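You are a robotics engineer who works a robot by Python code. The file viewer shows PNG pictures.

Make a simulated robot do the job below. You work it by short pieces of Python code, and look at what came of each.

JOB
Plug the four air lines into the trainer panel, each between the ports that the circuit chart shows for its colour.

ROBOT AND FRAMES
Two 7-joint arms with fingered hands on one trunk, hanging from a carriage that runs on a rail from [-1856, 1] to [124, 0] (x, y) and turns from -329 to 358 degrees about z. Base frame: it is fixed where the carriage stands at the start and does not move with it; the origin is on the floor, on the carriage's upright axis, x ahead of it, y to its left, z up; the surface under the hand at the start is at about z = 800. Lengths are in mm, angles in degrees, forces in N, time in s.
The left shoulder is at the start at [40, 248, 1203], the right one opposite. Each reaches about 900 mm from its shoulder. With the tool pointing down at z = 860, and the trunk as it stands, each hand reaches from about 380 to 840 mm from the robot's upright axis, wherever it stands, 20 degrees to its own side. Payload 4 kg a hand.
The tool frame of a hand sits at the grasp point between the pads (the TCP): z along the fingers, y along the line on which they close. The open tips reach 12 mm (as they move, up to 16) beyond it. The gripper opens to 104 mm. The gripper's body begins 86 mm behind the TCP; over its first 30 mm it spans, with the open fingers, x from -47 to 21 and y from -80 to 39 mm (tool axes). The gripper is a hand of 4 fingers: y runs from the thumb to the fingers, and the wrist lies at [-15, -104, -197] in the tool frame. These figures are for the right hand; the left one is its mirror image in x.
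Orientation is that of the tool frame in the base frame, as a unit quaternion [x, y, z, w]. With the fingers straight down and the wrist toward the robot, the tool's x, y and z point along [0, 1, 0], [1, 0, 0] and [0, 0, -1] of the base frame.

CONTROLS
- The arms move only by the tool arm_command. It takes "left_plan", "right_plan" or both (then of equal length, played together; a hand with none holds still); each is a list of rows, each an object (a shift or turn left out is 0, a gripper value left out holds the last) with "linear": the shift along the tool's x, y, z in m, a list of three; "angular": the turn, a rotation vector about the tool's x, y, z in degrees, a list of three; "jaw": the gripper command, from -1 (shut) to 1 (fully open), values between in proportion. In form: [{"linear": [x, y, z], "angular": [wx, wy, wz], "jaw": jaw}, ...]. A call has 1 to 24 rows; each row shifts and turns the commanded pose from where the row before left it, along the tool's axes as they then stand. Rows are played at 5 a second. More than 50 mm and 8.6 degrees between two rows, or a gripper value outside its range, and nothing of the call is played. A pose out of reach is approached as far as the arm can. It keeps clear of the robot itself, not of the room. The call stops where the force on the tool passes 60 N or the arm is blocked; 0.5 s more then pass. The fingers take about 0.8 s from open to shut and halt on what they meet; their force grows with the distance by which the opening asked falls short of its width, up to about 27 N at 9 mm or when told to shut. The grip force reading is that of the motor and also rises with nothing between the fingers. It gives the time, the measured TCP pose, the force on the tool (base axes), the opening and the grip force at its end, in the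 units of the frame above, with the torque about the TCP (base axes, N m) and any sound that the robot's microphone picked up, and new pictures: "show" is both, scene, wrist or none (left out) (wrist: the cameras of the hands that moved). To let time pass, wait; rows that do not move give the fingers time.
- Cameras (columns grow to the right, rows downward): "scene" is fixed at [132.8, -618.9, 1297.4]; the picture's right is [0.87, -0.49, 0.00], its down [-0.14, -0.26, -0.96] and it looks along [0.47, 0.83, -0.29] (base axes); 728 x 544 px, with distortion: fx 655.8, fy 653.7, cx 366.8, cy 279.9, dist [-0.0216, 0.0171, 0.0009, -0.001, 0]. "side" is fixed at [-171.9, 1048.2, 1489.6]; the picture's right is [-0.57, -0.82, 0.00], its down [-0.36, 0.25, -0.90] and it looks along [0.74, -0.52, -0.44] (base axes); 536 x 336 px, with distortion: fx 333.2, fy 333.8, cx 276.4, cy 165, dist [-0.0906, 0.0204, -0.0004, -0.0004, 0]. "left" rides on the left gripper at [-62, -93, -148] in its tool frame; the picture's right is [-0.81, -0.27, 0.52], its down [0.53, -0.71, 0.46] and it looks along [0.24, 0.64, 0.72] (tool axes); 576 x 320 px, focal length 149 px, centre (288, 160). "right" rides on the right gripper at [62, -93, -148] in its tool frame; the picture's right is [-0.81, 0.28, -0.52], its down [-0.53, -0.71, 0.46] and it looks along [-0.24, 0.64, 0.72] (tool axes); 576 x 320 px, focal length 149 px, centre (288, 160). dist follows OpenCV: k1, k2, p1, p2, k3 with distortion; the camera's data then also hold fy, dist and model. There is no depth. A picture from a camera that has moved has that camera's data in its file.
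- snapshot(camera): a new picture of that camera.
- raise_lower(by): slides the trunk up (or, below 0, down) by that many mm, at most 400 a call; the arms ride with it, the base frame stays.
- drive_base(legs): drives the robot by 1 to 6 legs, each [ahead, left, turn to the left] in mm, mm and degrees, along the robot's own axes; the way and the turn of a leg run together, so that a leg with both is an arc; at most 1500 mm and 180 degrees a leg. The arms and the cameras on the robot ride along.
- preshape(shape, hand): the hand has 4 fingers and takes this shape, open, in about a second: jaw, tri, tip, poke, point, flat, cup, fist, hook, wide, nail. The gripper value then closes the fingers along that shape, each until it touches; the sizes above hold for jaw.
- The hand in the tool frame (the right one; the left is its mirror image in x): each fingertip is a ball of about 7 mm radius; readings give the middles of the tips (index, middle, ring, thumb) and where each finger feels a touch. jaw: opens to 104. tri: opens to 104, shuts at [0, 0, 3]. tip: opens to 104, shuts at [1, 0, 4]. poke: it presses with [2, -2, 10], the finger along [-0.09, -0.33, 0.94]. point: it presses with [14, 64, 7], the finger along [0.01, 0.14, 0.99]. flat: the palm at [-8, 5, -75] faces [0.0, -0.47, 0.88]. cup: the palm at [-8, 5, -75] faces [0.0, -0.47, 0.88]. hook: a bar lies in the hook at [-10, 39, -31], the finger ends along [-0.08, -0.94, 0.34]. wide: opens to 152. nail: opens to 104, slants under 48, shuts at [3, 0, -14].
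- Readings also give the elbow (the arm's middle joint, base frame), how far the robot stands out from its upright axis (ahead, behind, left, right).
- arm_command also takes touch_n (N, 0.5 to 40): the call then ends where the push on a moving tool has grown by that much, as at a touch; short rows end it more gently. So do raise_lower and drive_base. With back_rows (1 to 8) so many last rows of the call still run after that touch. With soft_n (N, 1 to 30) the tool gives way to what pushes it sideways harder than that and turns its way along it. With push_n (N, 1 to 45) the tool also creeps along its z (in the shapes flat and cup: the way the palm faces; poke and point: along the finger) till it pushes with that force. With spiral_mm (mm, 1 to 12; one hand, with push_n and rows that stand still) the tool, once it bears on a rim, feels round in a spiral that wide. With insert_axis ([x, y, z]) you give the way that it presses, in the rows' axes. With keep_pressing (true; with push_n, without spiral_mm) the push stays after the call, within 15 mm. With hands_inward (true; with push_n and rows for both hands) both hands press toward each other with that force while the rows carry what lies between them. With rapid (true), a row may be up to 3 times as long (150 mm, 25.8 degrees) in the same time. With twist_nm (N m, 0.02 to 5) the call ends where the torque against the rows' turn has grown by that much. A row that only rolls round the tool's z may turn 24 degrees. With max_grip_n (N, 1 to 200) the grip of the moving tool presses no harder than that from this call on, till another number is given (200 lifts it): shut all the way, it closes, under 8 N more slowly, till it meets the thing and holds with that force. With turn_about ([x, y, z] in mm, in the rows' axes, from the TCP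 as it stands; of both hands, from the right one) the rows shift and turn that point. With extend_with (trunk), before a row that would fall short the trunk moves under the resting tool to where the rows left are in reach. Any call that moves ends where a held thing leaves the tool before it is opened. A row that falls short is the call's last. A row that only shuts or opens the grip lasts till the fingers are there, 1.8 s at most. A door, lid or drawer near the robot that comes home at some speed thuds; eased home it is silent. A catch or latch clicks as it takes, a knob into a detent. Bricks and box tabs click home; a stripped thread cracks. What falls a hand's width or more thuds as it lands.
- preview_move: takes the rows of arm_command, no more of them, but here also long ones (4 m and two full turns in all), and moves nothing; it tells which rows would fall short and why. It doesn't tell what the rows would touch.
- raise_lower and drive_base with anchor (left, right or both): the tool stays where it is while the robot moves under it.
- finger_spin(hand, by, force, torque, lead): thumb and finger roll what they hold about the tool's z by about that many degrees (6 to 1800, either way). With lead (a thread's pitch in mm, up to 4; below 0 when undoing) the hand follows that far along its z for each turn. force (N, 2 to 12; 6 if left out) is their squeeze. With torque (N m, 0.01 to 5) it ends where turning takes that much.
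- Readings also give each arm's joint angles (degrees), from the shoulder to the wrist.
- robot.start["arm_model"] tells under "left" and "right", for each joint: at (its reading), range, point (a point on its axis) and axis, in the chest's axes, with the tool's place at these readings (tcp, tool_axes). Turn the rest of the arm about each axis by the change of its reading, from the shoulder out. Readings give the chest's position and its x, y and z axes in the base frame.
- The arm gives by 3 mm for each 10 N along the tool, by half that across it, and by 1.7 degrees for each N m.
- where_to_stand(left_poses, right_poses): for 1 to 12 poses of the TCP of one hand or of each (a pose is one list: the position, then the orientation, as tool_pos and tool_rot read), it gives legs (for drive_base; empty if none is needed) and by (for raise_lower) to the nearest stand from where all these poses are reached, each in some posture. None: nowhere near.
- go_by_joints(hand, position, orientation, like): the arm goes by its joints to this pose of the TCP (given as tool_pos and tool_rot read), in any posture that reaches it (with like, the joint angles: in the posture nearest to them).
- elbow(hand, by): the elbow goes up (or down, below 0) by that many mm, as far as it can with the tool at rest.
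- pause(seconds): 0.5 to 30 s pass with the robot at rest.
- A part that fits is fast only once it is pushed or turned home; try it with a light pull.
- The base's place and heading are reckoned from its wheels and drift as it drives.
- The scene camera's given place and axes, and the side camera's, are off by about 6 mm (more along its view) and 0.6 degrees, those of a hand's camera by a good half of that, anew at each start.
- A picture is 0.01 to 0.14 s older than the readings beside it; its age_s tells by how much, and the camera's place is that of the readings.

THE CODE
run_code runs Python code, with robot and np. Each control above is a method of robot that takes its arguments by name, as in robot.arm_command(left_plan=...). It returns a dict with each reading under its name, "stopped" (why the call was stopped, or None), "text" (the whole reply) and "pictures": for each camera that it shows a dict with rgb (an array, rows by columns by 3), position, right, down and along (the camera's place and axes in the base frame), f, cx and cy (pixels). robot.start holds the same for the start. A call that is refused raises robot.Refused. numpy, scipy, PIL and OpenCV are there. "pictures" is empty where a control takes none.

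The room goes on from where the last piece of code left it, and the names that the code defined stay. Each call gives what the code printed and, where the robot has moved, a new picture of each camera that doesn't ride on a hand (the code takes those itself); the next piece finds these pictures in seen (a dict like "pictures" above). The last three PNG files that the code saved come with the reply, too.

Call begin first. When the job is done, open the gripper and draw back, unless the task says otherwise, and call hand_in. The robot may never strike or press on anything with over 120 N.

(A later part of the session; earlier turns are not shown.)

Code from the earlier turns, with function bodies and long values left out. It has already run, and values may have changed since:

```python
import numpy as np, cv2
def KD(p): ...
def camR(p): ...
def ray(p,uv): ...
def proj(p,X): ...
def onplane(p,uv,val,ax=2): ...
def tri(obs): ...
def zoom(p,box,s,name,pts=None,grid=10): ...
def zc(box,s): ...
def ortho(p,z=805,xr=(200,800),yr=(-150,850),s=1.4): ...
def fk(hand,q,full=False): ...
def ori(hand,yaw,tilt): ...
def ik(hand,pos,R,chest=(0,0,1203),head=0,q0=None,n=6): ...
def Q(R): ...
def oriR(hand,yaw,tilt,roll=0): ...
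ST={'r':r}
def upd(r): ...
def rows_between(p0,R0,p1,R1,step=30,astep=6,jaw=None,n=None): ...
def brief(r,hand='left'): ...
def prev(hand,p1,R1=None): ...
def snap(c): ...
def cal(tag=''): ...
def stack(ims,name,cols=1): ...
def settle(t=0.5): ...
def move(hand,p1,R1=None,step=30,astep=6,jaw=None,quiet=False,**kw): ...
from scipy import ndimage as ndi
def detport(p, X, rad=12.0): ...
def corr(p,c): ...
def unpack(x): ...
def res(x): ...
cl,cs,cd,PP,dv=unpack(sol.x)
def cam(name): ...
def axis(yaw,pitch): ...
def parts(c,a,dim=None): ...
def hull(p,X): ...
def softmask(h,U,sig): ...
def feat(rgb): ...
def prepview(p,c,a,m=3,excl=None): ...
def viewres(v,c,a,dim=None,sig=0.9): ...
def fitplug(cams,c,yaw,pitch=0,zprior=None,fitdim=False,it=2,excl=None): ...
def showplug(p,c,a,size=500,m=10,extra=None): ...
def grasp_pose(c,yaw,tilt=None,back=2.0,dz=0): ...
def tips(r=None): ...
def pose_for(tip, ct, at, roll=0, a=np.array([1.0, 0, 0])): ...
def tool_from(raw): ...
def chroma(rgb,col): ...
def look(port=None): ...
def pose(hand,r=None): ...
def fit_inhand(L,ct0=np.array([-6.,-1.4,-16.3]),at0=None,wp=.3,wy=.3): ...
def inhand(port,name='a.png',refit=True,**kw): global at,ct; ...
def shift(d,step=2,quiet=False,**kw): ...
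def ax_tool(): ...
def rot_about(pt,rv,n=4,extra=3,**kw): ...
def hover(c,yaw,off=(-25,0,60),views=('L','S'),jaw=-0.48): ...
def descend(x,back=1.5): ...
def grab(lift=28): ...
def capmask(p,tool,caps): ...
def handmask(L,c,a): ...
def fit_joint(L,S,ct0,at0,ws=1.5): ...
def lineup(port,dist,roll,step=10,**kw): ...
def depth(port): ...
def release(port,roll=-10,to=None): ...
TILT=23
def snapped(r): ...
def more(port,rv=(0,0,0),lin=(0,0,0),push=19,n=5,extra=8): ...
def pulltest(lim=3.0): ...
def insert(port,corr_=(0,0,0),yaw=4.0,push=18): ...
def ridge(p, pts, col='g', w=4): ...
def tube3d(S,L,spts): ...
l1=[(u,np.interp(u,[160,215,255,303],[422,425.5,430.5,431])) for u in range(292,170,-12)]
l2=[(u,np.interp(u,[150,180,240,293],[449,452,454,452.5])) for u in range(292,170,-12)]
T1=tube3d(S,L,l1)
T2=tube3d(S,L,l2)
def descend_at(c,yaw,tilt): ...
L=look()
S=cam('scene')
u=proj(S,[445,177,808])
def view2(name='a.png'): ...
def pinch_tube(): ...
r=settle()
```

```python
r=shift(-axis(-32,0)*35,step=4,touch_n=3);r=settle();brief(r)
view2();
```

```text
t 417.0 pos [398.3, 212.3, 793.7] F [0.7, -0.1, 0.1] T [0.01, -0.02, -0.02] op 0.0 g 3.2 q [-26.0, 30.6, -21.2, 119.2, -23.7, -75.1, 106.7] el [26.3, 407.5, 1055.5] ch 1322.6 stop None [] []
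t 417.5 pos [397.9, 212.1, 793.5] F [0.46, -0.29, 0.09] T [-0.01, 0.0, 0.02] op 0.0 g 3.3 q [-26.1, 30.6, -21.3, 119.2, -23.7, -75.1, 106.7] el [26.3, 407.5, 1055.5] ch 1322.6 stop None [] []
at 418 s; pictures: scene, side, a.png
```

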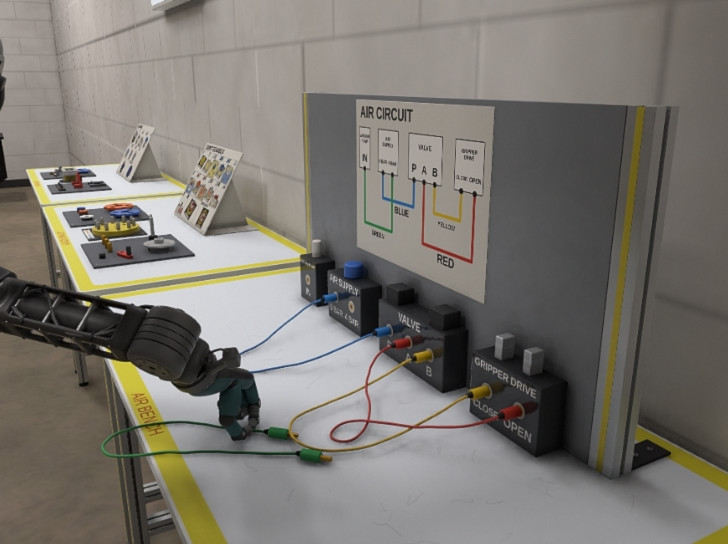

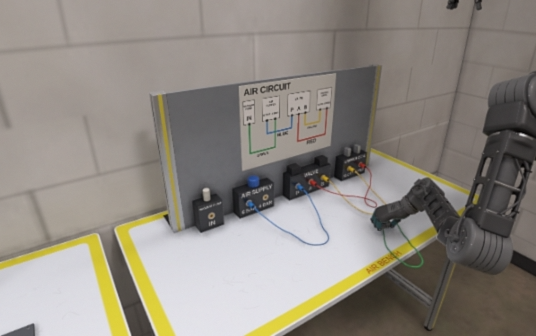

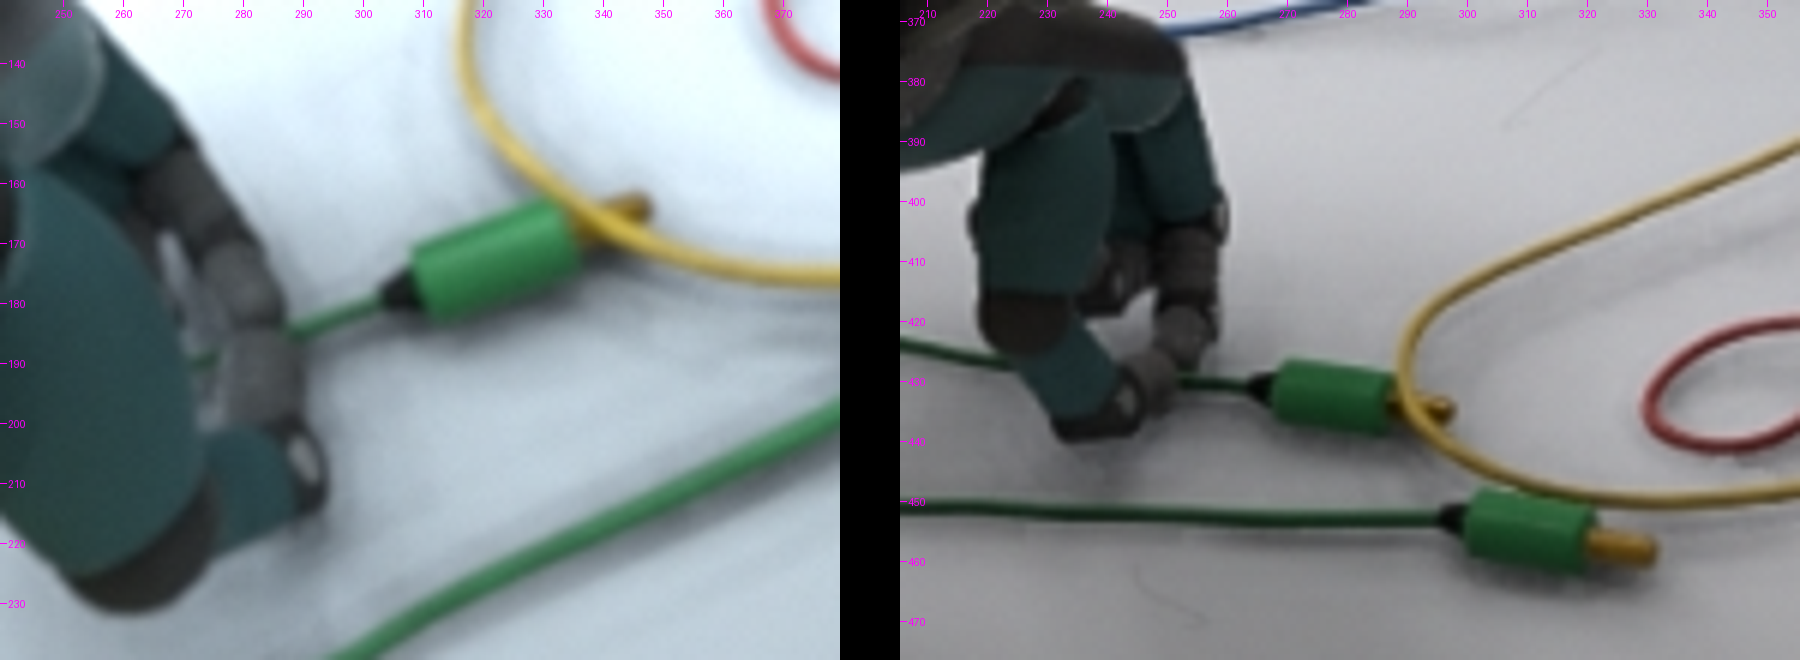

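```python
r=shift(-axis(-55,0)*25,step=4,touch_n=3)
p,R=pose('left')
r=move('left',(392,335,p[2]+0.5),ori('left',-25,15),step=7,astep=1.5)
view2('b.png')
r=upd(robot.arm_command(left_plan=[{'jaw':-0.55},{},{}]))
p,R=pose('left');move('left',p+[0,0,55],R,step=10)
L,S=view2()
```

```text
t 419.3 pos [383.2, 232.2, 794.0] F [0.5, -0.3, 0.9] T [-0.01, 0.01, 0.01] op 0.0 g 2.9 q [-30.6, 33.0, -18.7, 121.1, -23.2, -73.0, 108.1] el [15.1, 425.8, 1068.5] ch 1322.6 stop None [] []
t 423.7 pos [393.0, 335.4, 793.6] F [-0.12, -0.1, 0.3] T [-0.02, -0.02, 0.0] op 0.0 g 2.3 q [-36.1, 35.0, -5.4, 119.1, -16.1, -72.9, 114.2] el [0.1, 442.3, 1086.4] ch 1322.5 stop None [] []
   err [0.82 0.85 0.43] ang 0.15
t 427.2 pos [392.1, 336.5, 848.8] F [-0.2, -0.18, -0.04] T [-0.04, 0.01, -0.02] op 23.4 g 0.1 q [-39.2, 37.2, -0.6, 128.4, -12.0, -79.1, 111.2] el [-4.1, 453.9, 1103.9] ch 1324.1 stop None [] []
   err [-0.18  0.09 -0.18] ang 0.04
at 427 s; pictures: scene, side, b.png, a.png
```

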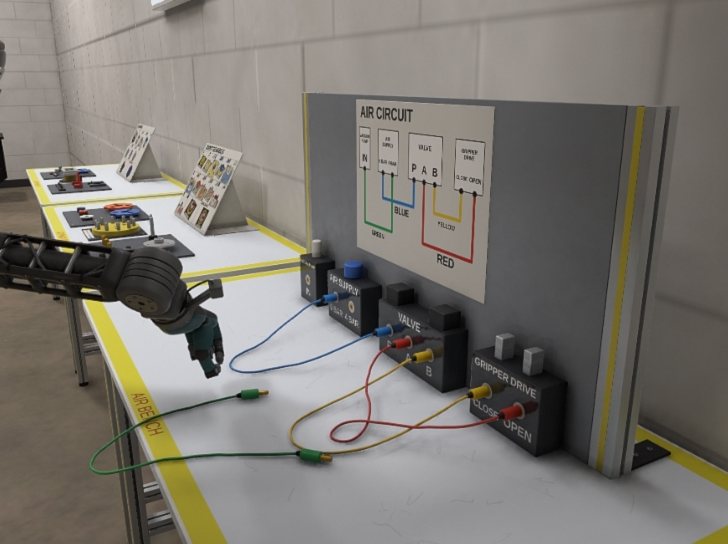

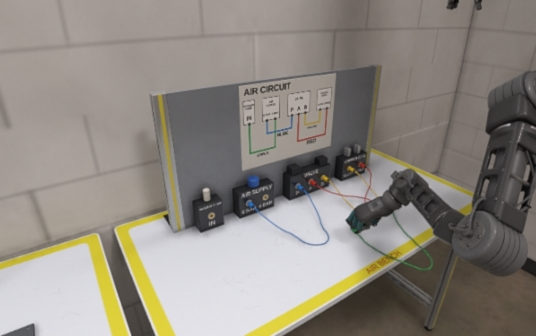

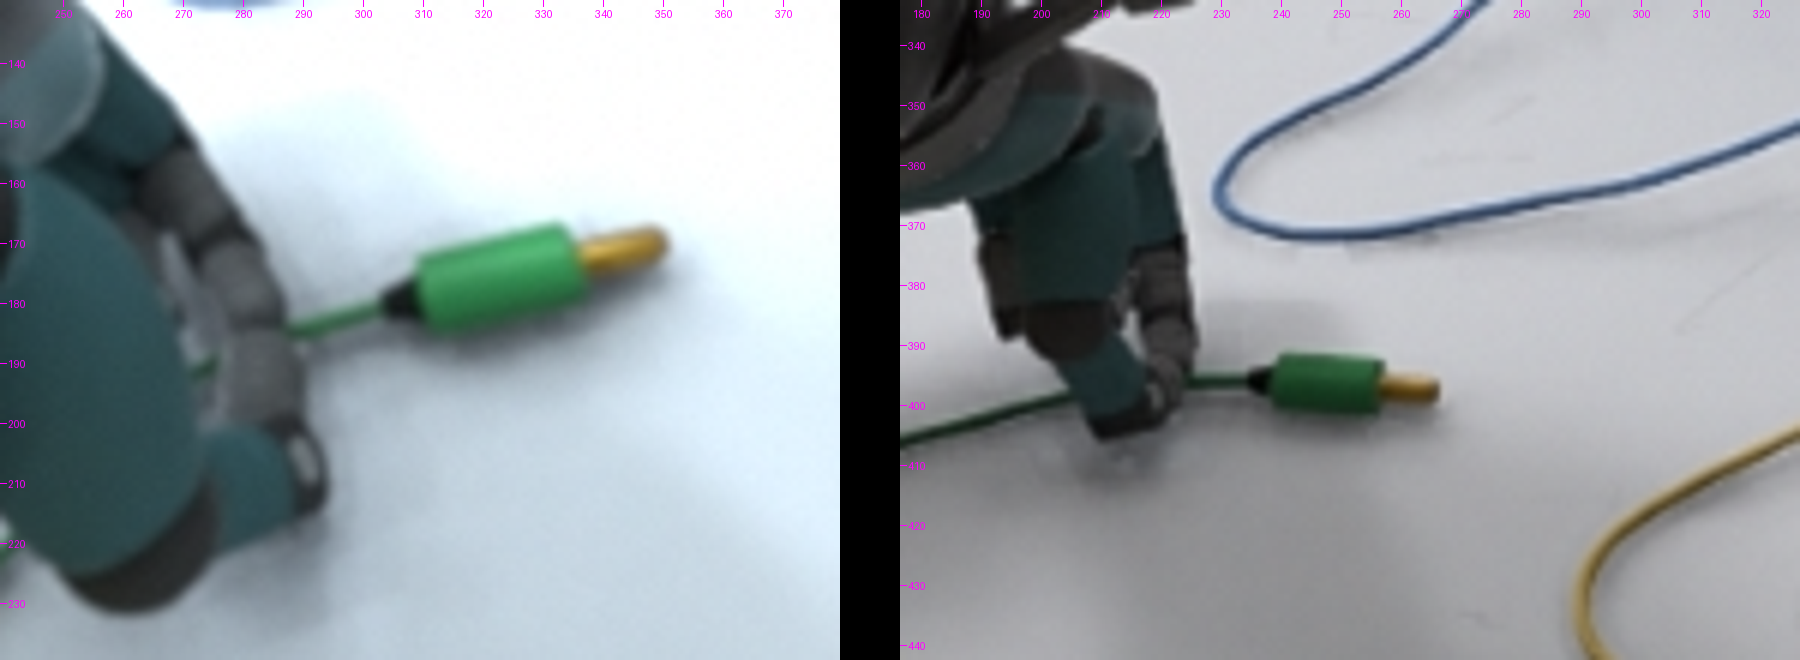

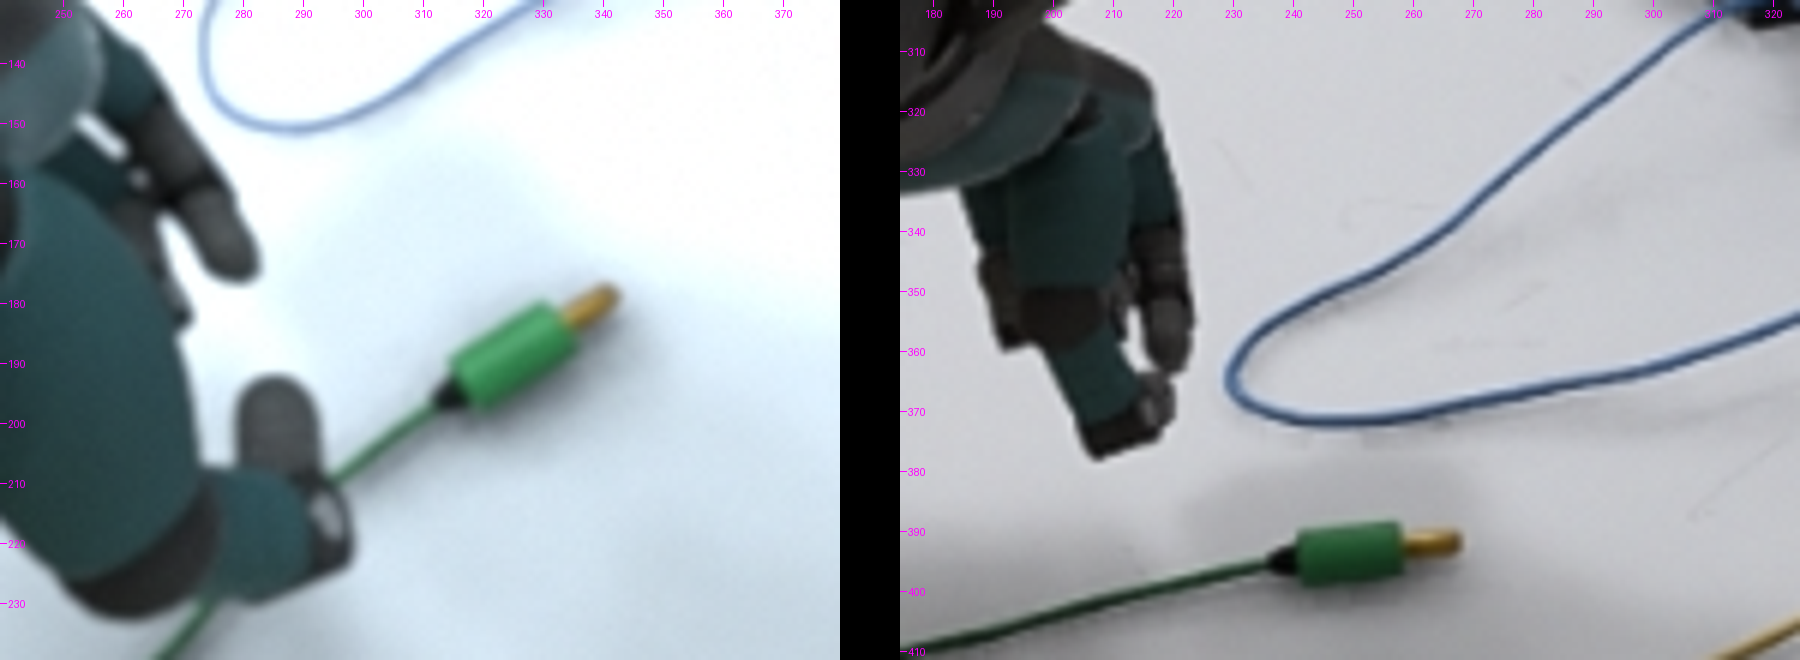

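```python
c0=onplane(S,(249.5,393.8),810);x,c=fitplug([L,S],c0,-12,zprior=810,it=3);print(x)
x=hover(x[:3],x[3],off=(-15,0,50))
r=descend(x)
if tips()[[0,3],2].max()<812:
    r=grab()
    if r['left_opening']>4 and not r['stopped']:
        inhand(PP['IN'],name='b.png')
        for p,yw in [((410,450,850),5),((440,570,850),20),((480,640,835),28)]:
            r=move('left',p,ori('left',yw,TILT),step=12,astep=3,quiet=True)
            if r['stopped']:break
        brief(r)
```

```text
[434.21 316.16 809.66 -14.7    0.16]
t 428.8 pos [420.3, 320.2, 845.3] F [0.18, -0.03, -0.2] T [-0.03, 0.02, 0.02] op 27.2 g 0.2 q [-32.6, 30.4, -4.4, 124.5, -20.1, -80.4, 119.9] el [2.3, 417.5, 1070.1] ch 1323.9 stop None [] []
   err [-0.65 -0.41 -0.26] ang 0.46
plug [432.41 315.29 810.   -14.78   0.56] 3.2926251849366306
xy err [-0.49 -1.31  0.  ]
t 433.8 pos [432.9, 316.7, 793.5] F [0.9, -0.1, 0.5] T [0.01, 0.01, 0.03] op 27.5 g 0.1 q [-27.5, 28.2, -8.2, 114.2, -22.2, -75.9, 122.3] el [16.7, 403.4, 1054.4] ch 1322.4 stop stopped in row 6 (left hand): the force on the tool changed by as much as was asked; the commanded pose now lies on the row's line, as far along as the tool got ["stopped in row 6 (left hand): the force on the tool changed by as much as was asked; the commanded pose now lies on the row's line, as far along as the tool got"] ['left_touch: [-, -, -, [2.0, -23.8, -8.5]]']
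tips [435.02 338.76 807.69 423.49 296.4  808.09]
t 436.4 pos [433.1, 314.4, 793.4] F [-0.43, -0.88, 3.03] T [0.01, 0.03, -0.02] op 9.2 g 4.9 q [-27.6, 28.1, -8.3, 114.2, -22.3, -75.9, 122.4] el [20.0, 401.8, 1052.2] ch 1322.4 stop None [] ['left_touch: [[-2.0, 6.1, -12.4], -, -, [-1.5, -11.0, -13.8]]']
t 441.2 pos [432.2, 315.7, 827.0] F [-0.04, 0.14, -0.11] T [-0.03, -0.05, 0.01] op 7.0 g 12.3 q [-28.9, 28.8, -5.9, 120.0, -20.4, -79.7, 119.4] el [13.9, 409.9, 1057.3] ch 1322.4 stop None [] ['left_touch: [[-2.6, 4.8, -13.4], -, -, [-3.0, -8.4, -13.4]]']
[[-3.0, 9.4, -12.9], [9.1, -1.5, -57.9], [25.3, -3.4, -66.2], [-2.9, -13.5, -14.8]]
ct [ -5.87  -1.73 -14.  ] at [-0.92 -0.05  0.39] tilt 23.1 world dir [ 0.95 -0.3  -0.01] tip-port avg [-252.25 -402.76  -16.47] cam [-251.6  -402.75  -16.18]
t 450.1 pos [480.0, 641.0, 834.8] F [0.11, -0.13, 0.04] T [0.01, 0.0, 0.02] op 7.2 g 11.9 q [-12.6, 36.9, 19.7, 83.1, -4.3, -81.0, 123.9] el [107.8, 438.7, 1066.8] ch 1322.1 stop None [] ['left_touch: [[-2.6, 5.0, -12.5], -, -, [-2.3, -9.3, -14.5]]']
at 450 s; pictures: scene, side, a.png, b.png
```

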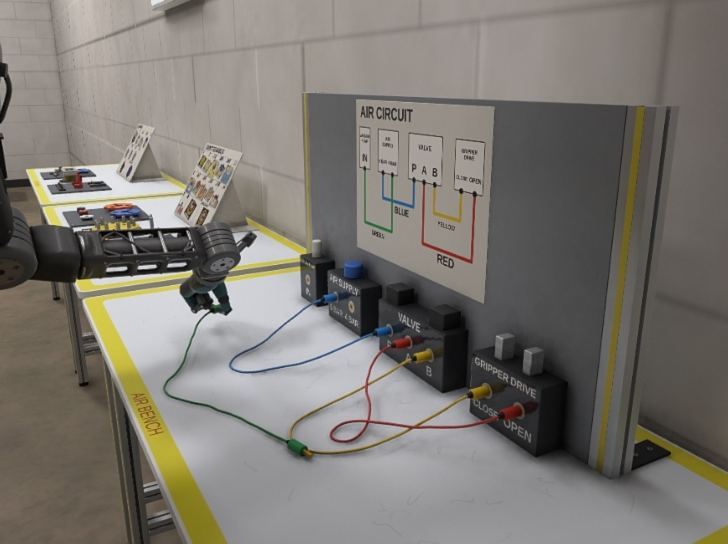

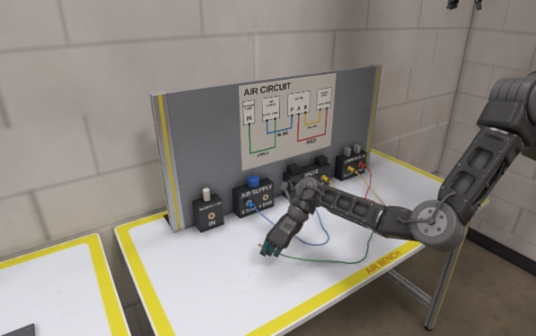

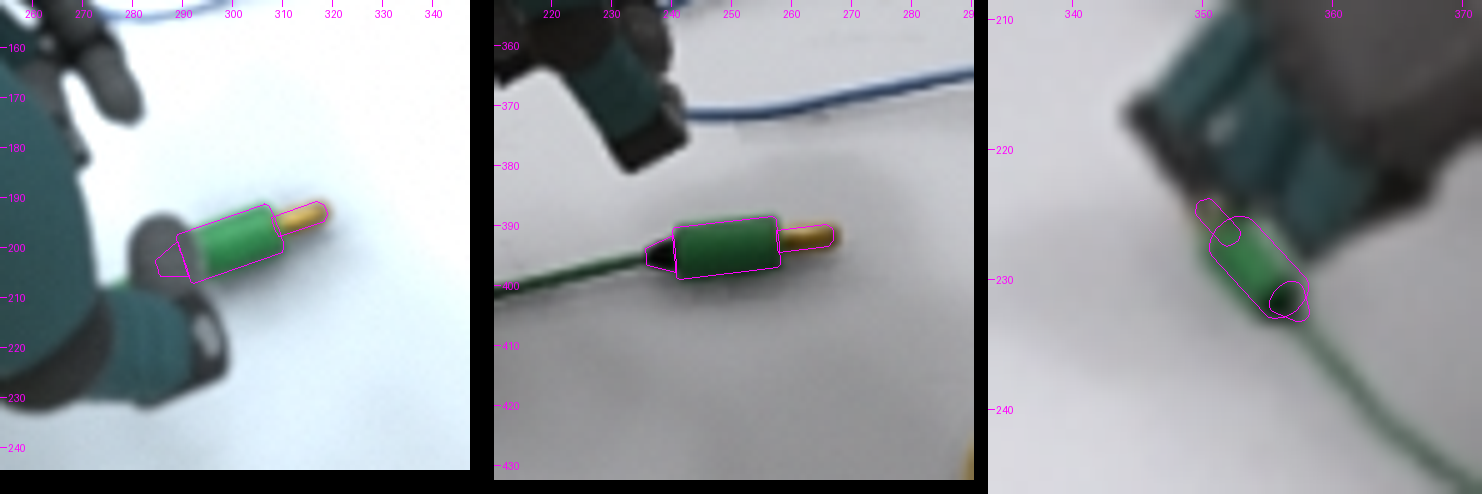

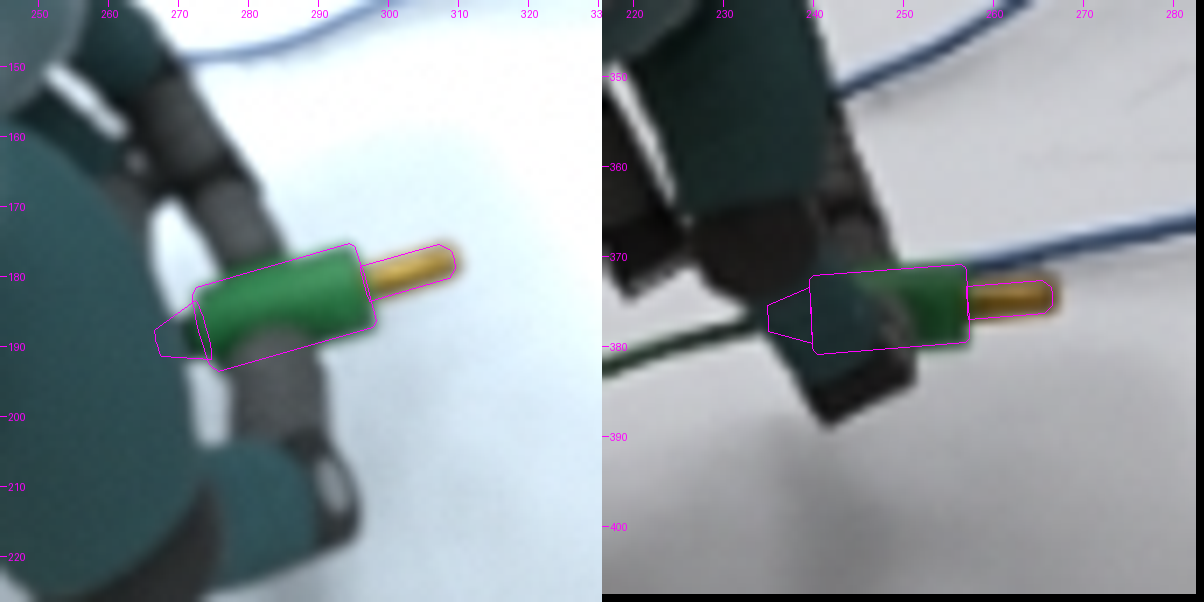

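```python
for p,yw in [((440,720,835),35),((430,800,835),40)]:
    r=move('left',p,ori('left',yw,TILT),step=8,astep=2)
    if r['stopped']:break
ortho(cam('scene'),z=806).save('b.png')
```

```text
t 453.5 pos [441.1, 719.7, 835.4] F [0.11, 0.05, -0.35] T [0.0, -0.01, -0.01] op 7.0 g 12.4 q [-14.4, 39.9, 26.4, 74.7, -0.9, -76.9, 123.2] el [104.4, 456.7, 1082.9] ch 1322.0 stop None [] ['left_touch: [[-2.9, 4.6, -13.1], -, -, [-1.5, -8.9, -14.8]]']
   err [ 1.03 -0.02  0.51] ang 0.18
t 456.6 pos [428.7, 799.3, 834.2] F [0.26, 0.08, -0.22] T [-0.01, 0.0, 0.02] op 7.0 g 11.7 q [-6.0, 45.5, 27.4, 55.5, 0.4, -69.0, 119.4] el [149.1, 467.2, 1104.3] ch 1322.0 stop None [] ['left_touch: [[-2.9, 5.3, -13.2], -, -, [-2.1, -9.1, -15.4]]']
   err [-1.35 -0.24 -0.7 ] ang 0.32
at 457 s; pictures: scene, side, b.png
```

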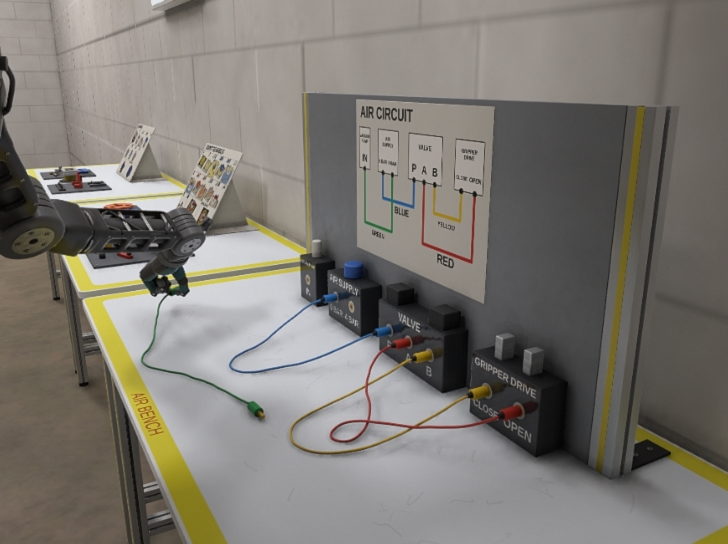

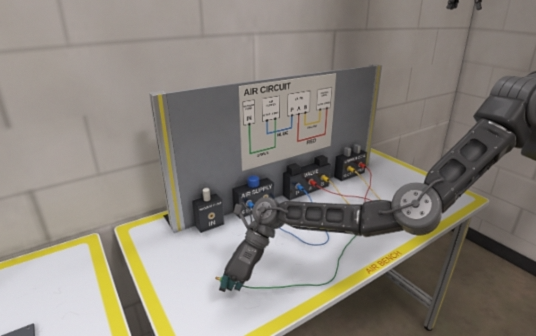

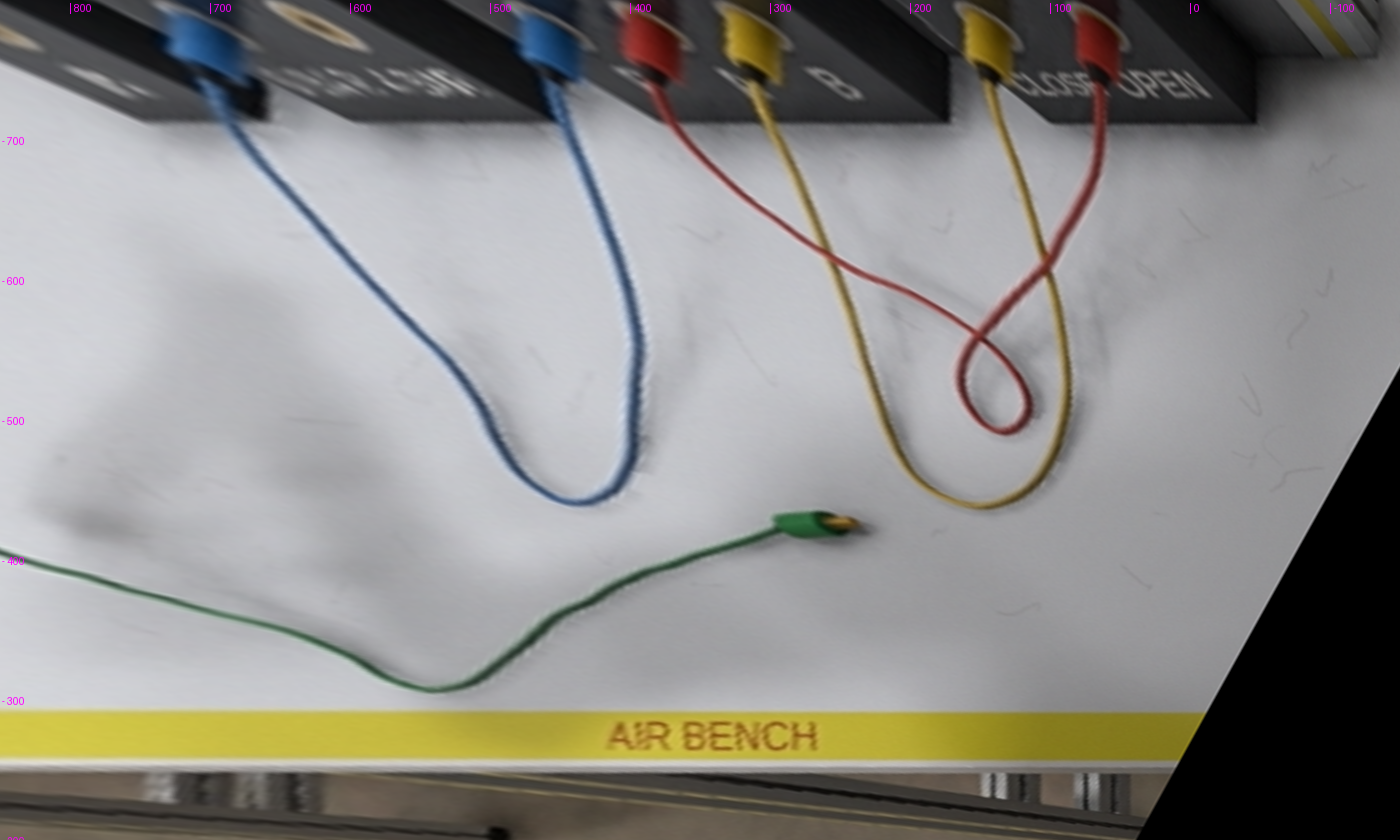

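```python
port=PP['IN']
r=move('left',(500,740,915),ori('left',15,TILT),step=12,astep=3,quiet=True)
r=upd(robot.raise_lower(by=-70));settle();brief(r)
r=move('left',(610,712,848),ori('left',4,TILT),step=10,astep=3)
inhand(port,name='c.png')
BIAS=np.array([0,1.4,-1.2]);AIM=axis(2.0,-2.5)
lineup(port,25,0,step=10,name='b.png');lineup(port,6,0,step=6)
brief(ST['r']);print('camera',look()['position'])
```

```text
t 461.3 pos [500.3, 740.0, 845.7] F [0.5, 1.2, -1.0] T [0.0, -0.01, 0.02] op 7.0 g 11.7 q [-16.7, 48.4, 30.4, 77.6, 10.4, -69.4, 104.0] el [112.0, 487.4, 1047.7] ch 1252.2 stop None [] ['left_touch: [[-2.9, 4.3, -12.7], -, -, [-1.8, -9.3, -15.7]]']
t 465.4 pos [609.7, 712.0, 848.8] F [0.02, 0.19, 0.13] T [-0.02, 0.02, 0.01] op 7.2 g 12.2 q [7.5, 51.7, 11.8, 60.9, 11.4, -61.6, 94.6] el [199.4, 474.8, 1063.0] ch 1252.3 stop None [] ['left_touch: [[-2.1, 5.8, -13.0], -, -, [-2.3, -8.6, -14.6]]']
   err [-0.1  -0.57  1.11] ang 0.29
ct [ -5.69  -1.46 -14.61] at [-0.92 -0.04  0.39] tilt 23.0 world dir [ 1.    0.03 -0.  ] tip-port avg [-73.82   2.46   6.01] cam [-73.62   1.93   6.31]
ct [ -5.47  -1.52 -14.54] at [-0.92 -0.05  0.39] tilt 23.0 world dir [ 1.    0.03 -0.04] tip-port avg [-25.03   1.    -1.61] cam [-24.64   0.54  -1.27]
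ct [ -6.01  -1.77 -13.97] at [-0.92 -0.07  0.4 ] tilt 23.4 world dir [ 1.    0.01 -0.05] tip-port avg [-5.91  0.69 -1.58] cam [-5.36 -0.25 -1.41]
t 469.4 pos [676.1, 711.5, 843.2] F [0.53, 0.08, 0.06] T [0.01, -0.02, -0.02] op 6.4 g 12.0 q [38.6, 46.8, -2.1, 31.2, 1.8, -54.1, 89.3] el [301.8, 429.7, 1098.0] ch 1252.3 stop None [] ['left_touch: [[-3.5, 5.5, -13.1], -, -, [-2.6, -9.0, -13.8]]']
camera [ 692.96  616.68 1004.84]
at 469 s; pictures: scene, side, c.png, b.png, a.png
```

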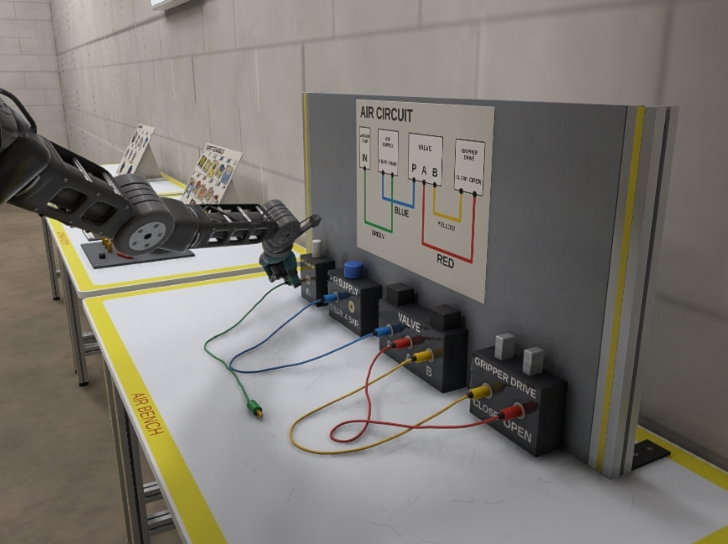

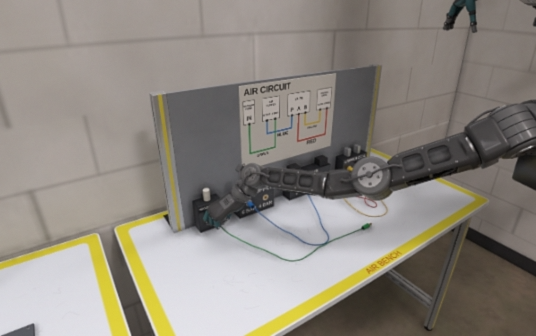

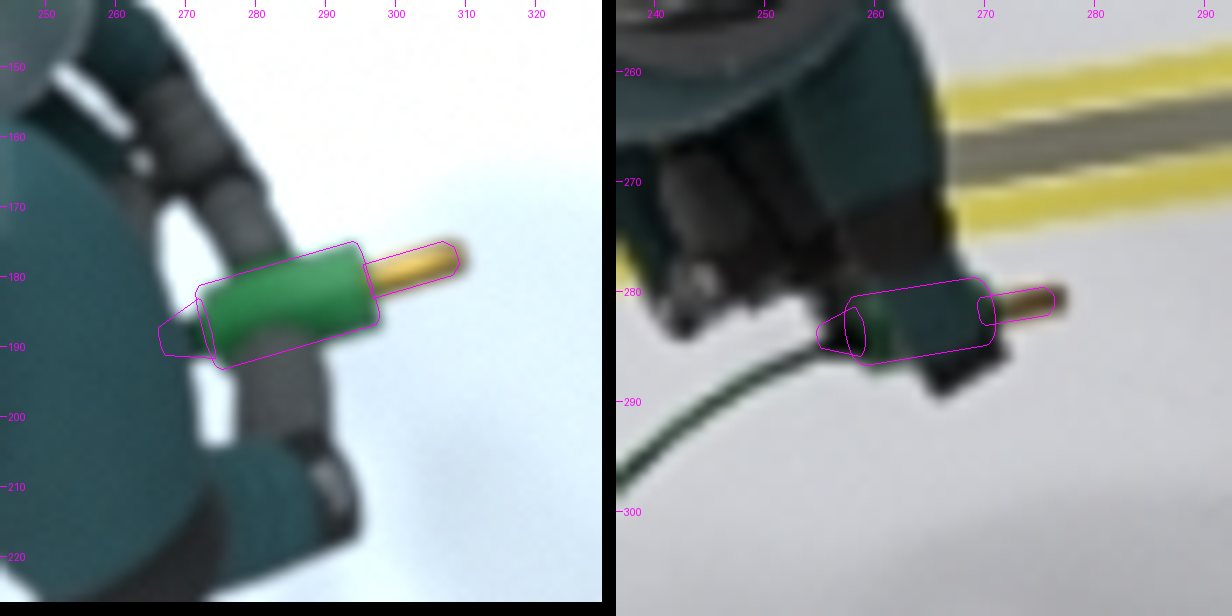

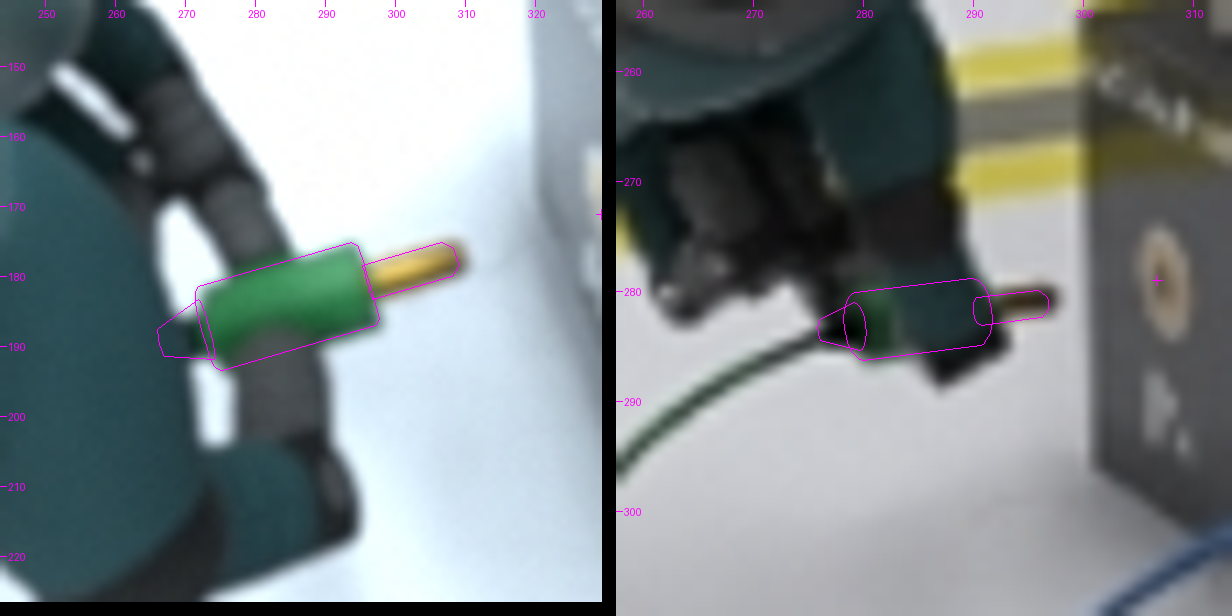

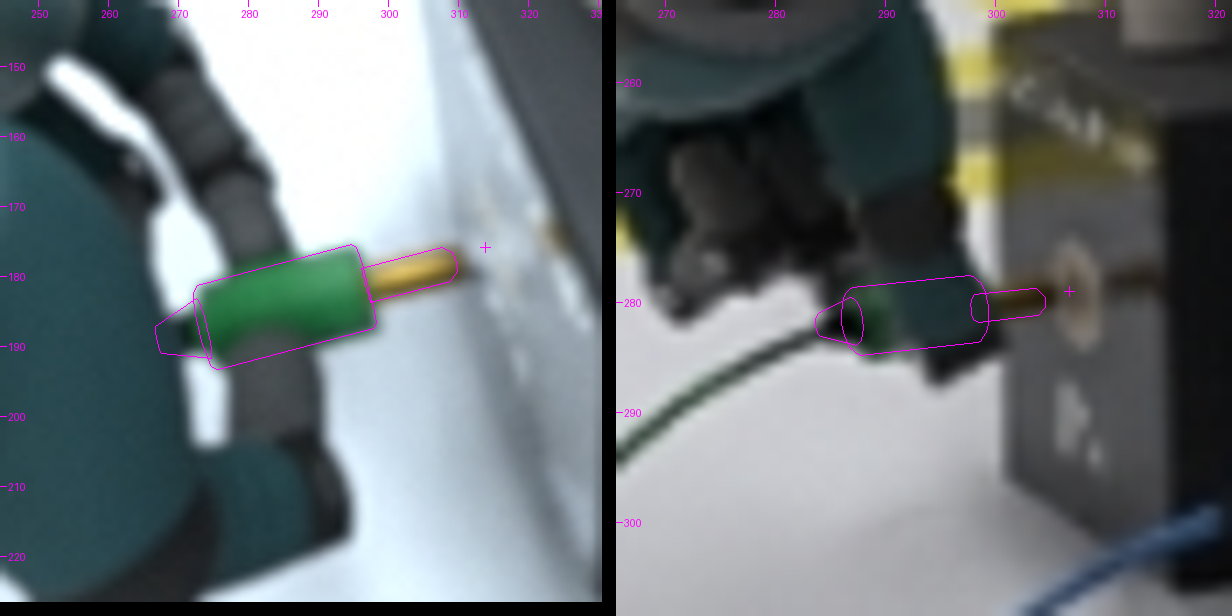

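```python
shift([-30,0,0],step=8)
r=upd(robot.raise_lower(by=-110,anchor='left'));brief(r);settle()
inhand(port,name='c.png')
BIAS=np.array([0,1.6,-1.5])
lineup(port,20,0,step=8,name='b.png');lineup(port,6,0,step=6)
brief(ST['r']);print('camera',look()['position'])
```

```text
t 470.6 pos [648.0, 709.9, 843.4] F [-1.2, 0.2, 0.3] T [0.01, 0.03, 0.01] op 6.4 g 12.5 q [24.4, 49.2, 3.4, 46.2, 6.3, -59.5, 91.2] el [253.5, 449.9, 1072.3] ch 1252.3 stop None [] ['left_touch: [[-4.1, 6.2, -12.9], -, -, [-3.7, -8.8, -13.1]]']
t 472.9 pos [648.1, 709.9, 843.8] F [-0.2, 0.2, -0.6] T [-0.03, 0.02, 0.01] op 6.4 g 12.3 q [22.0, 56.3, 6.4, 60.3, 12.7, -73.4, 88.0] el [242.3, 481.3, 993.2] ch 1144.2 stop None [] ['left_touch: [[-4.6, 4.9, -13.6], -, -, [-3.9, -9.2, -13.9]]']
ct [ -6.65  -1.58 -14.06] at [-0.92 -0.03  0.39] tilt 22.8 world dir [ 1.    0.05 -0.04] tip-port avg [-33.94   1.96  -1.8 ] cam [-33.87   2.35  -2.39]
ct [ -6.65  -1.62 -14.09] at [-0.92 -0.03  0.39] tilt 22.7 world dir [ 1.    0.03 -0.04] tip-port avg [-20.42   1.23  -0.76] cam [-20.66   0.66  -1.33]
ct [ -6.61  -1.59 -14.04] at [-0.92 -0.03  0.39] tilt 22.7 world dir [ 1.    0.03 -0.04] tip-port avg [-5.37  2.23 -0.73] cam [-5.13  1.74 -0.39]
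t 476.1 pos [676.4, 711.5, 843.4] F [-0.05, -0.27, -0.23] T [0.03, 0.01, -0.03] op 6.4 g 11.8 q [34.0, 53.9, 0.5, 50.0, 9.8, -70.0, 84.5] el [276.6, 463.9, 1003.3] ch 1144.1 stop None [] ['left_touch: [[-5.3, 5.2, -12.7], -, -, [-3.7, -9.1, -15.0]]']
camera [ 691.38  618.55 1006.02]
at 476 s; pictures: scene, side, c.png, b.png, a.png
```

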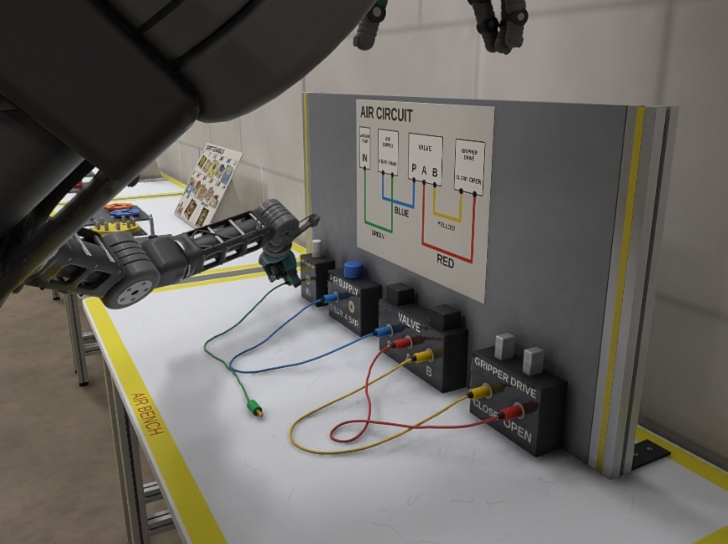

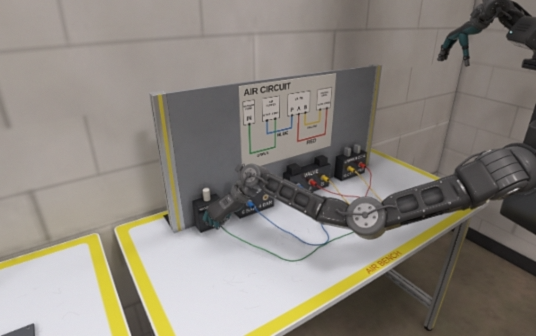

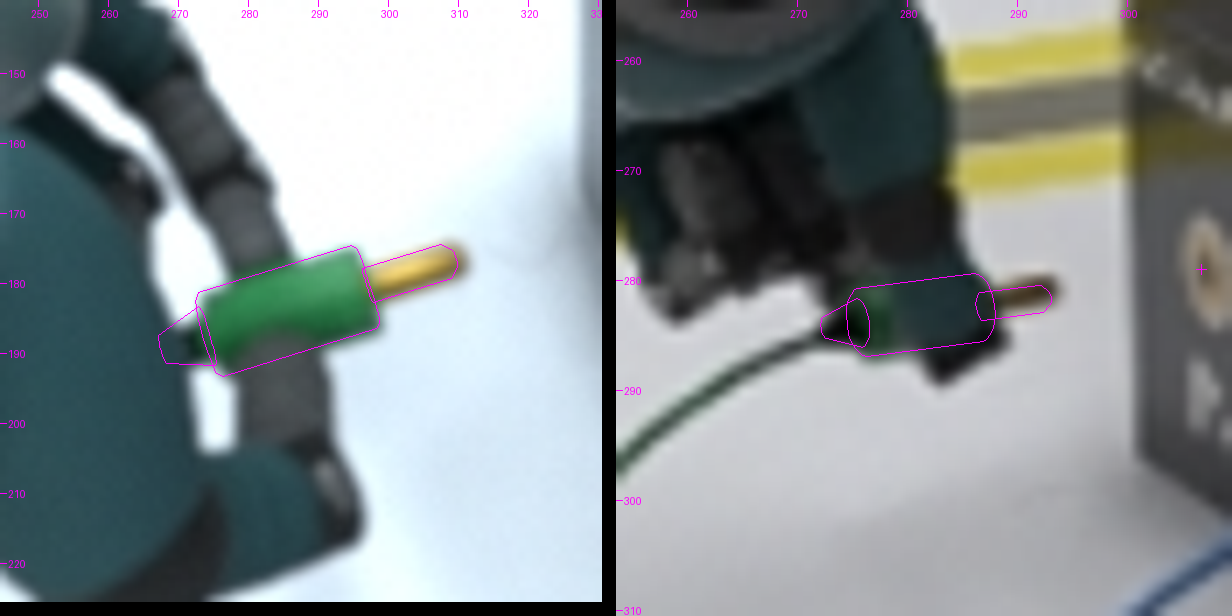

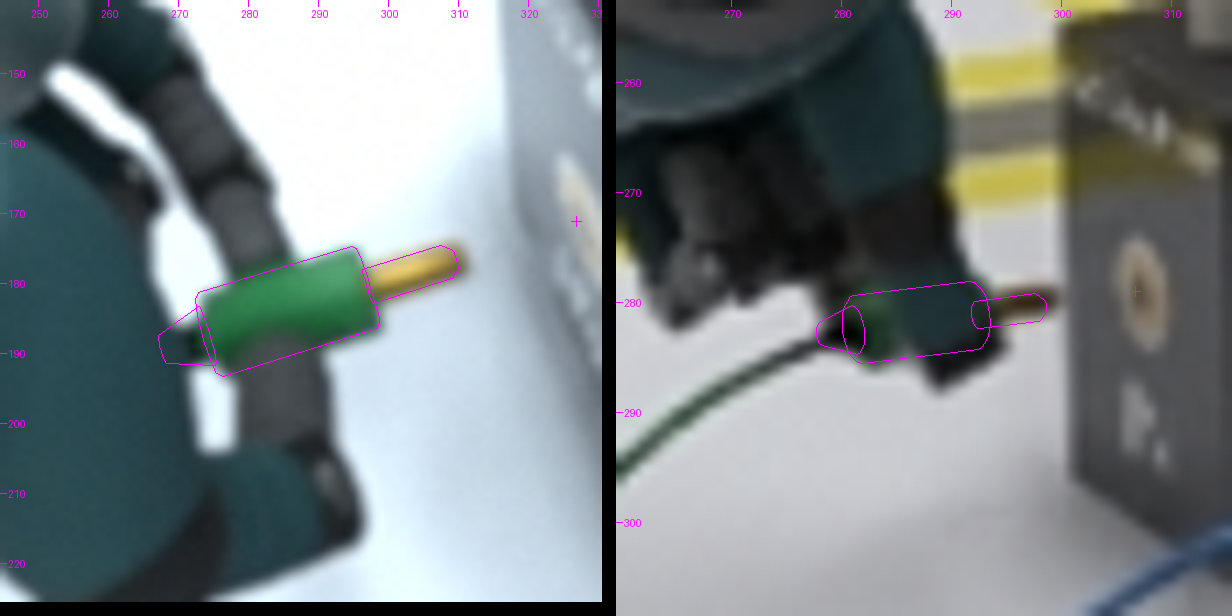

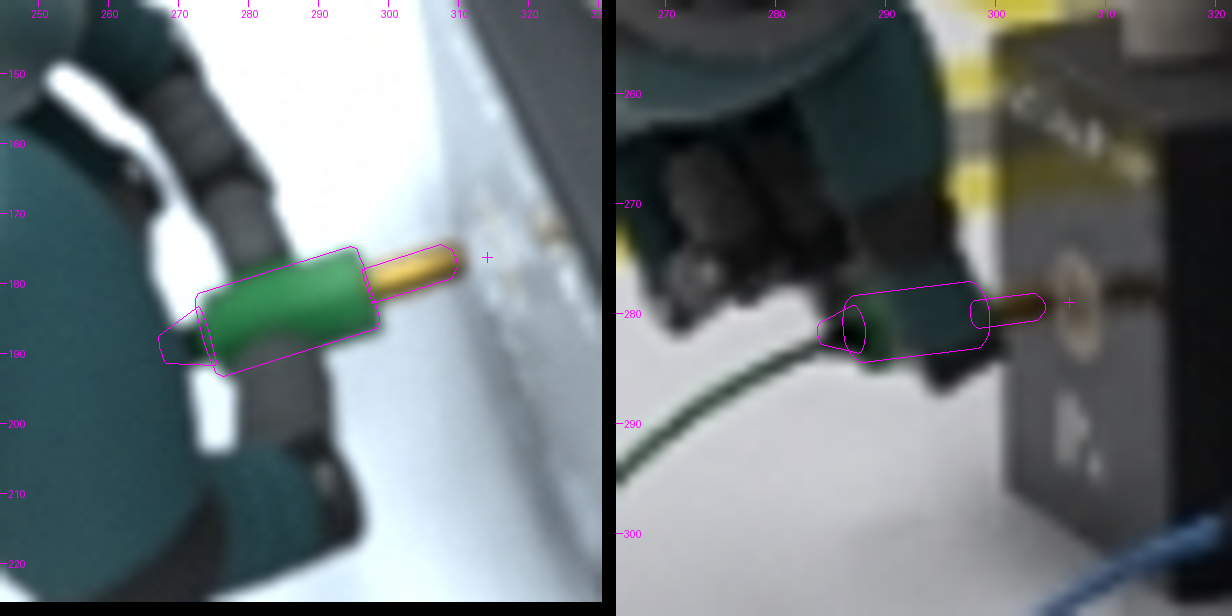

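```python
ok=insert(port,(0,-0.4,-0.8),yaw=3.5,push=19);print(ok)
inhand(port,refit=False);
```

```text
t 480.4 pos [687.2, 710.2, 841.5] F [-0.81, 0.45, -0.45] T [0.03, -0.05, -0.02] op 6.6 g 12.2 q [39.5, 52.5, -1.9, 44.7, 7.7, -68.1, 83.7] el [294.7, 451.4, 1012.5] ch 1144.2 stop None [] ['left_touch: [[-3.1, 5.2, -13.1], -, -, [-2.7, -9.4, -14.5]]']
tip-port [ 6.16  1.38 -2.52]
t 484.1 pos [697.9, 712.0, 840.7] F [-17.16, -2.06, 1.09] T [0.02, -0.26, 0.05] op 7.2 g 27.4 q [51.8, 49.3, -6.8, 31.9, 1.0, -66.5, 86.0] el [324.0, 431.2, 1036.2] ch 1143.7 stop None [] ['left_touch: [[-3.9, 5.8, -13.8], -, -, [-0.4, -8.1, -14.6]]']
tip-port [15.91  5.41 -4.58]
camera [ 722.65  621.35 1001.87]
False
ct [ -6.61  -1.59 -14.04] at [-0.92 -0.03  0.39] tilt 22.7 world dir [ 0.99  0.11 -0.06] tip-port avg [15.91  5.41 -4.58] cam [15.75  5.19 -4.87]
at 484 s; pictures: scene, side, a.png
```

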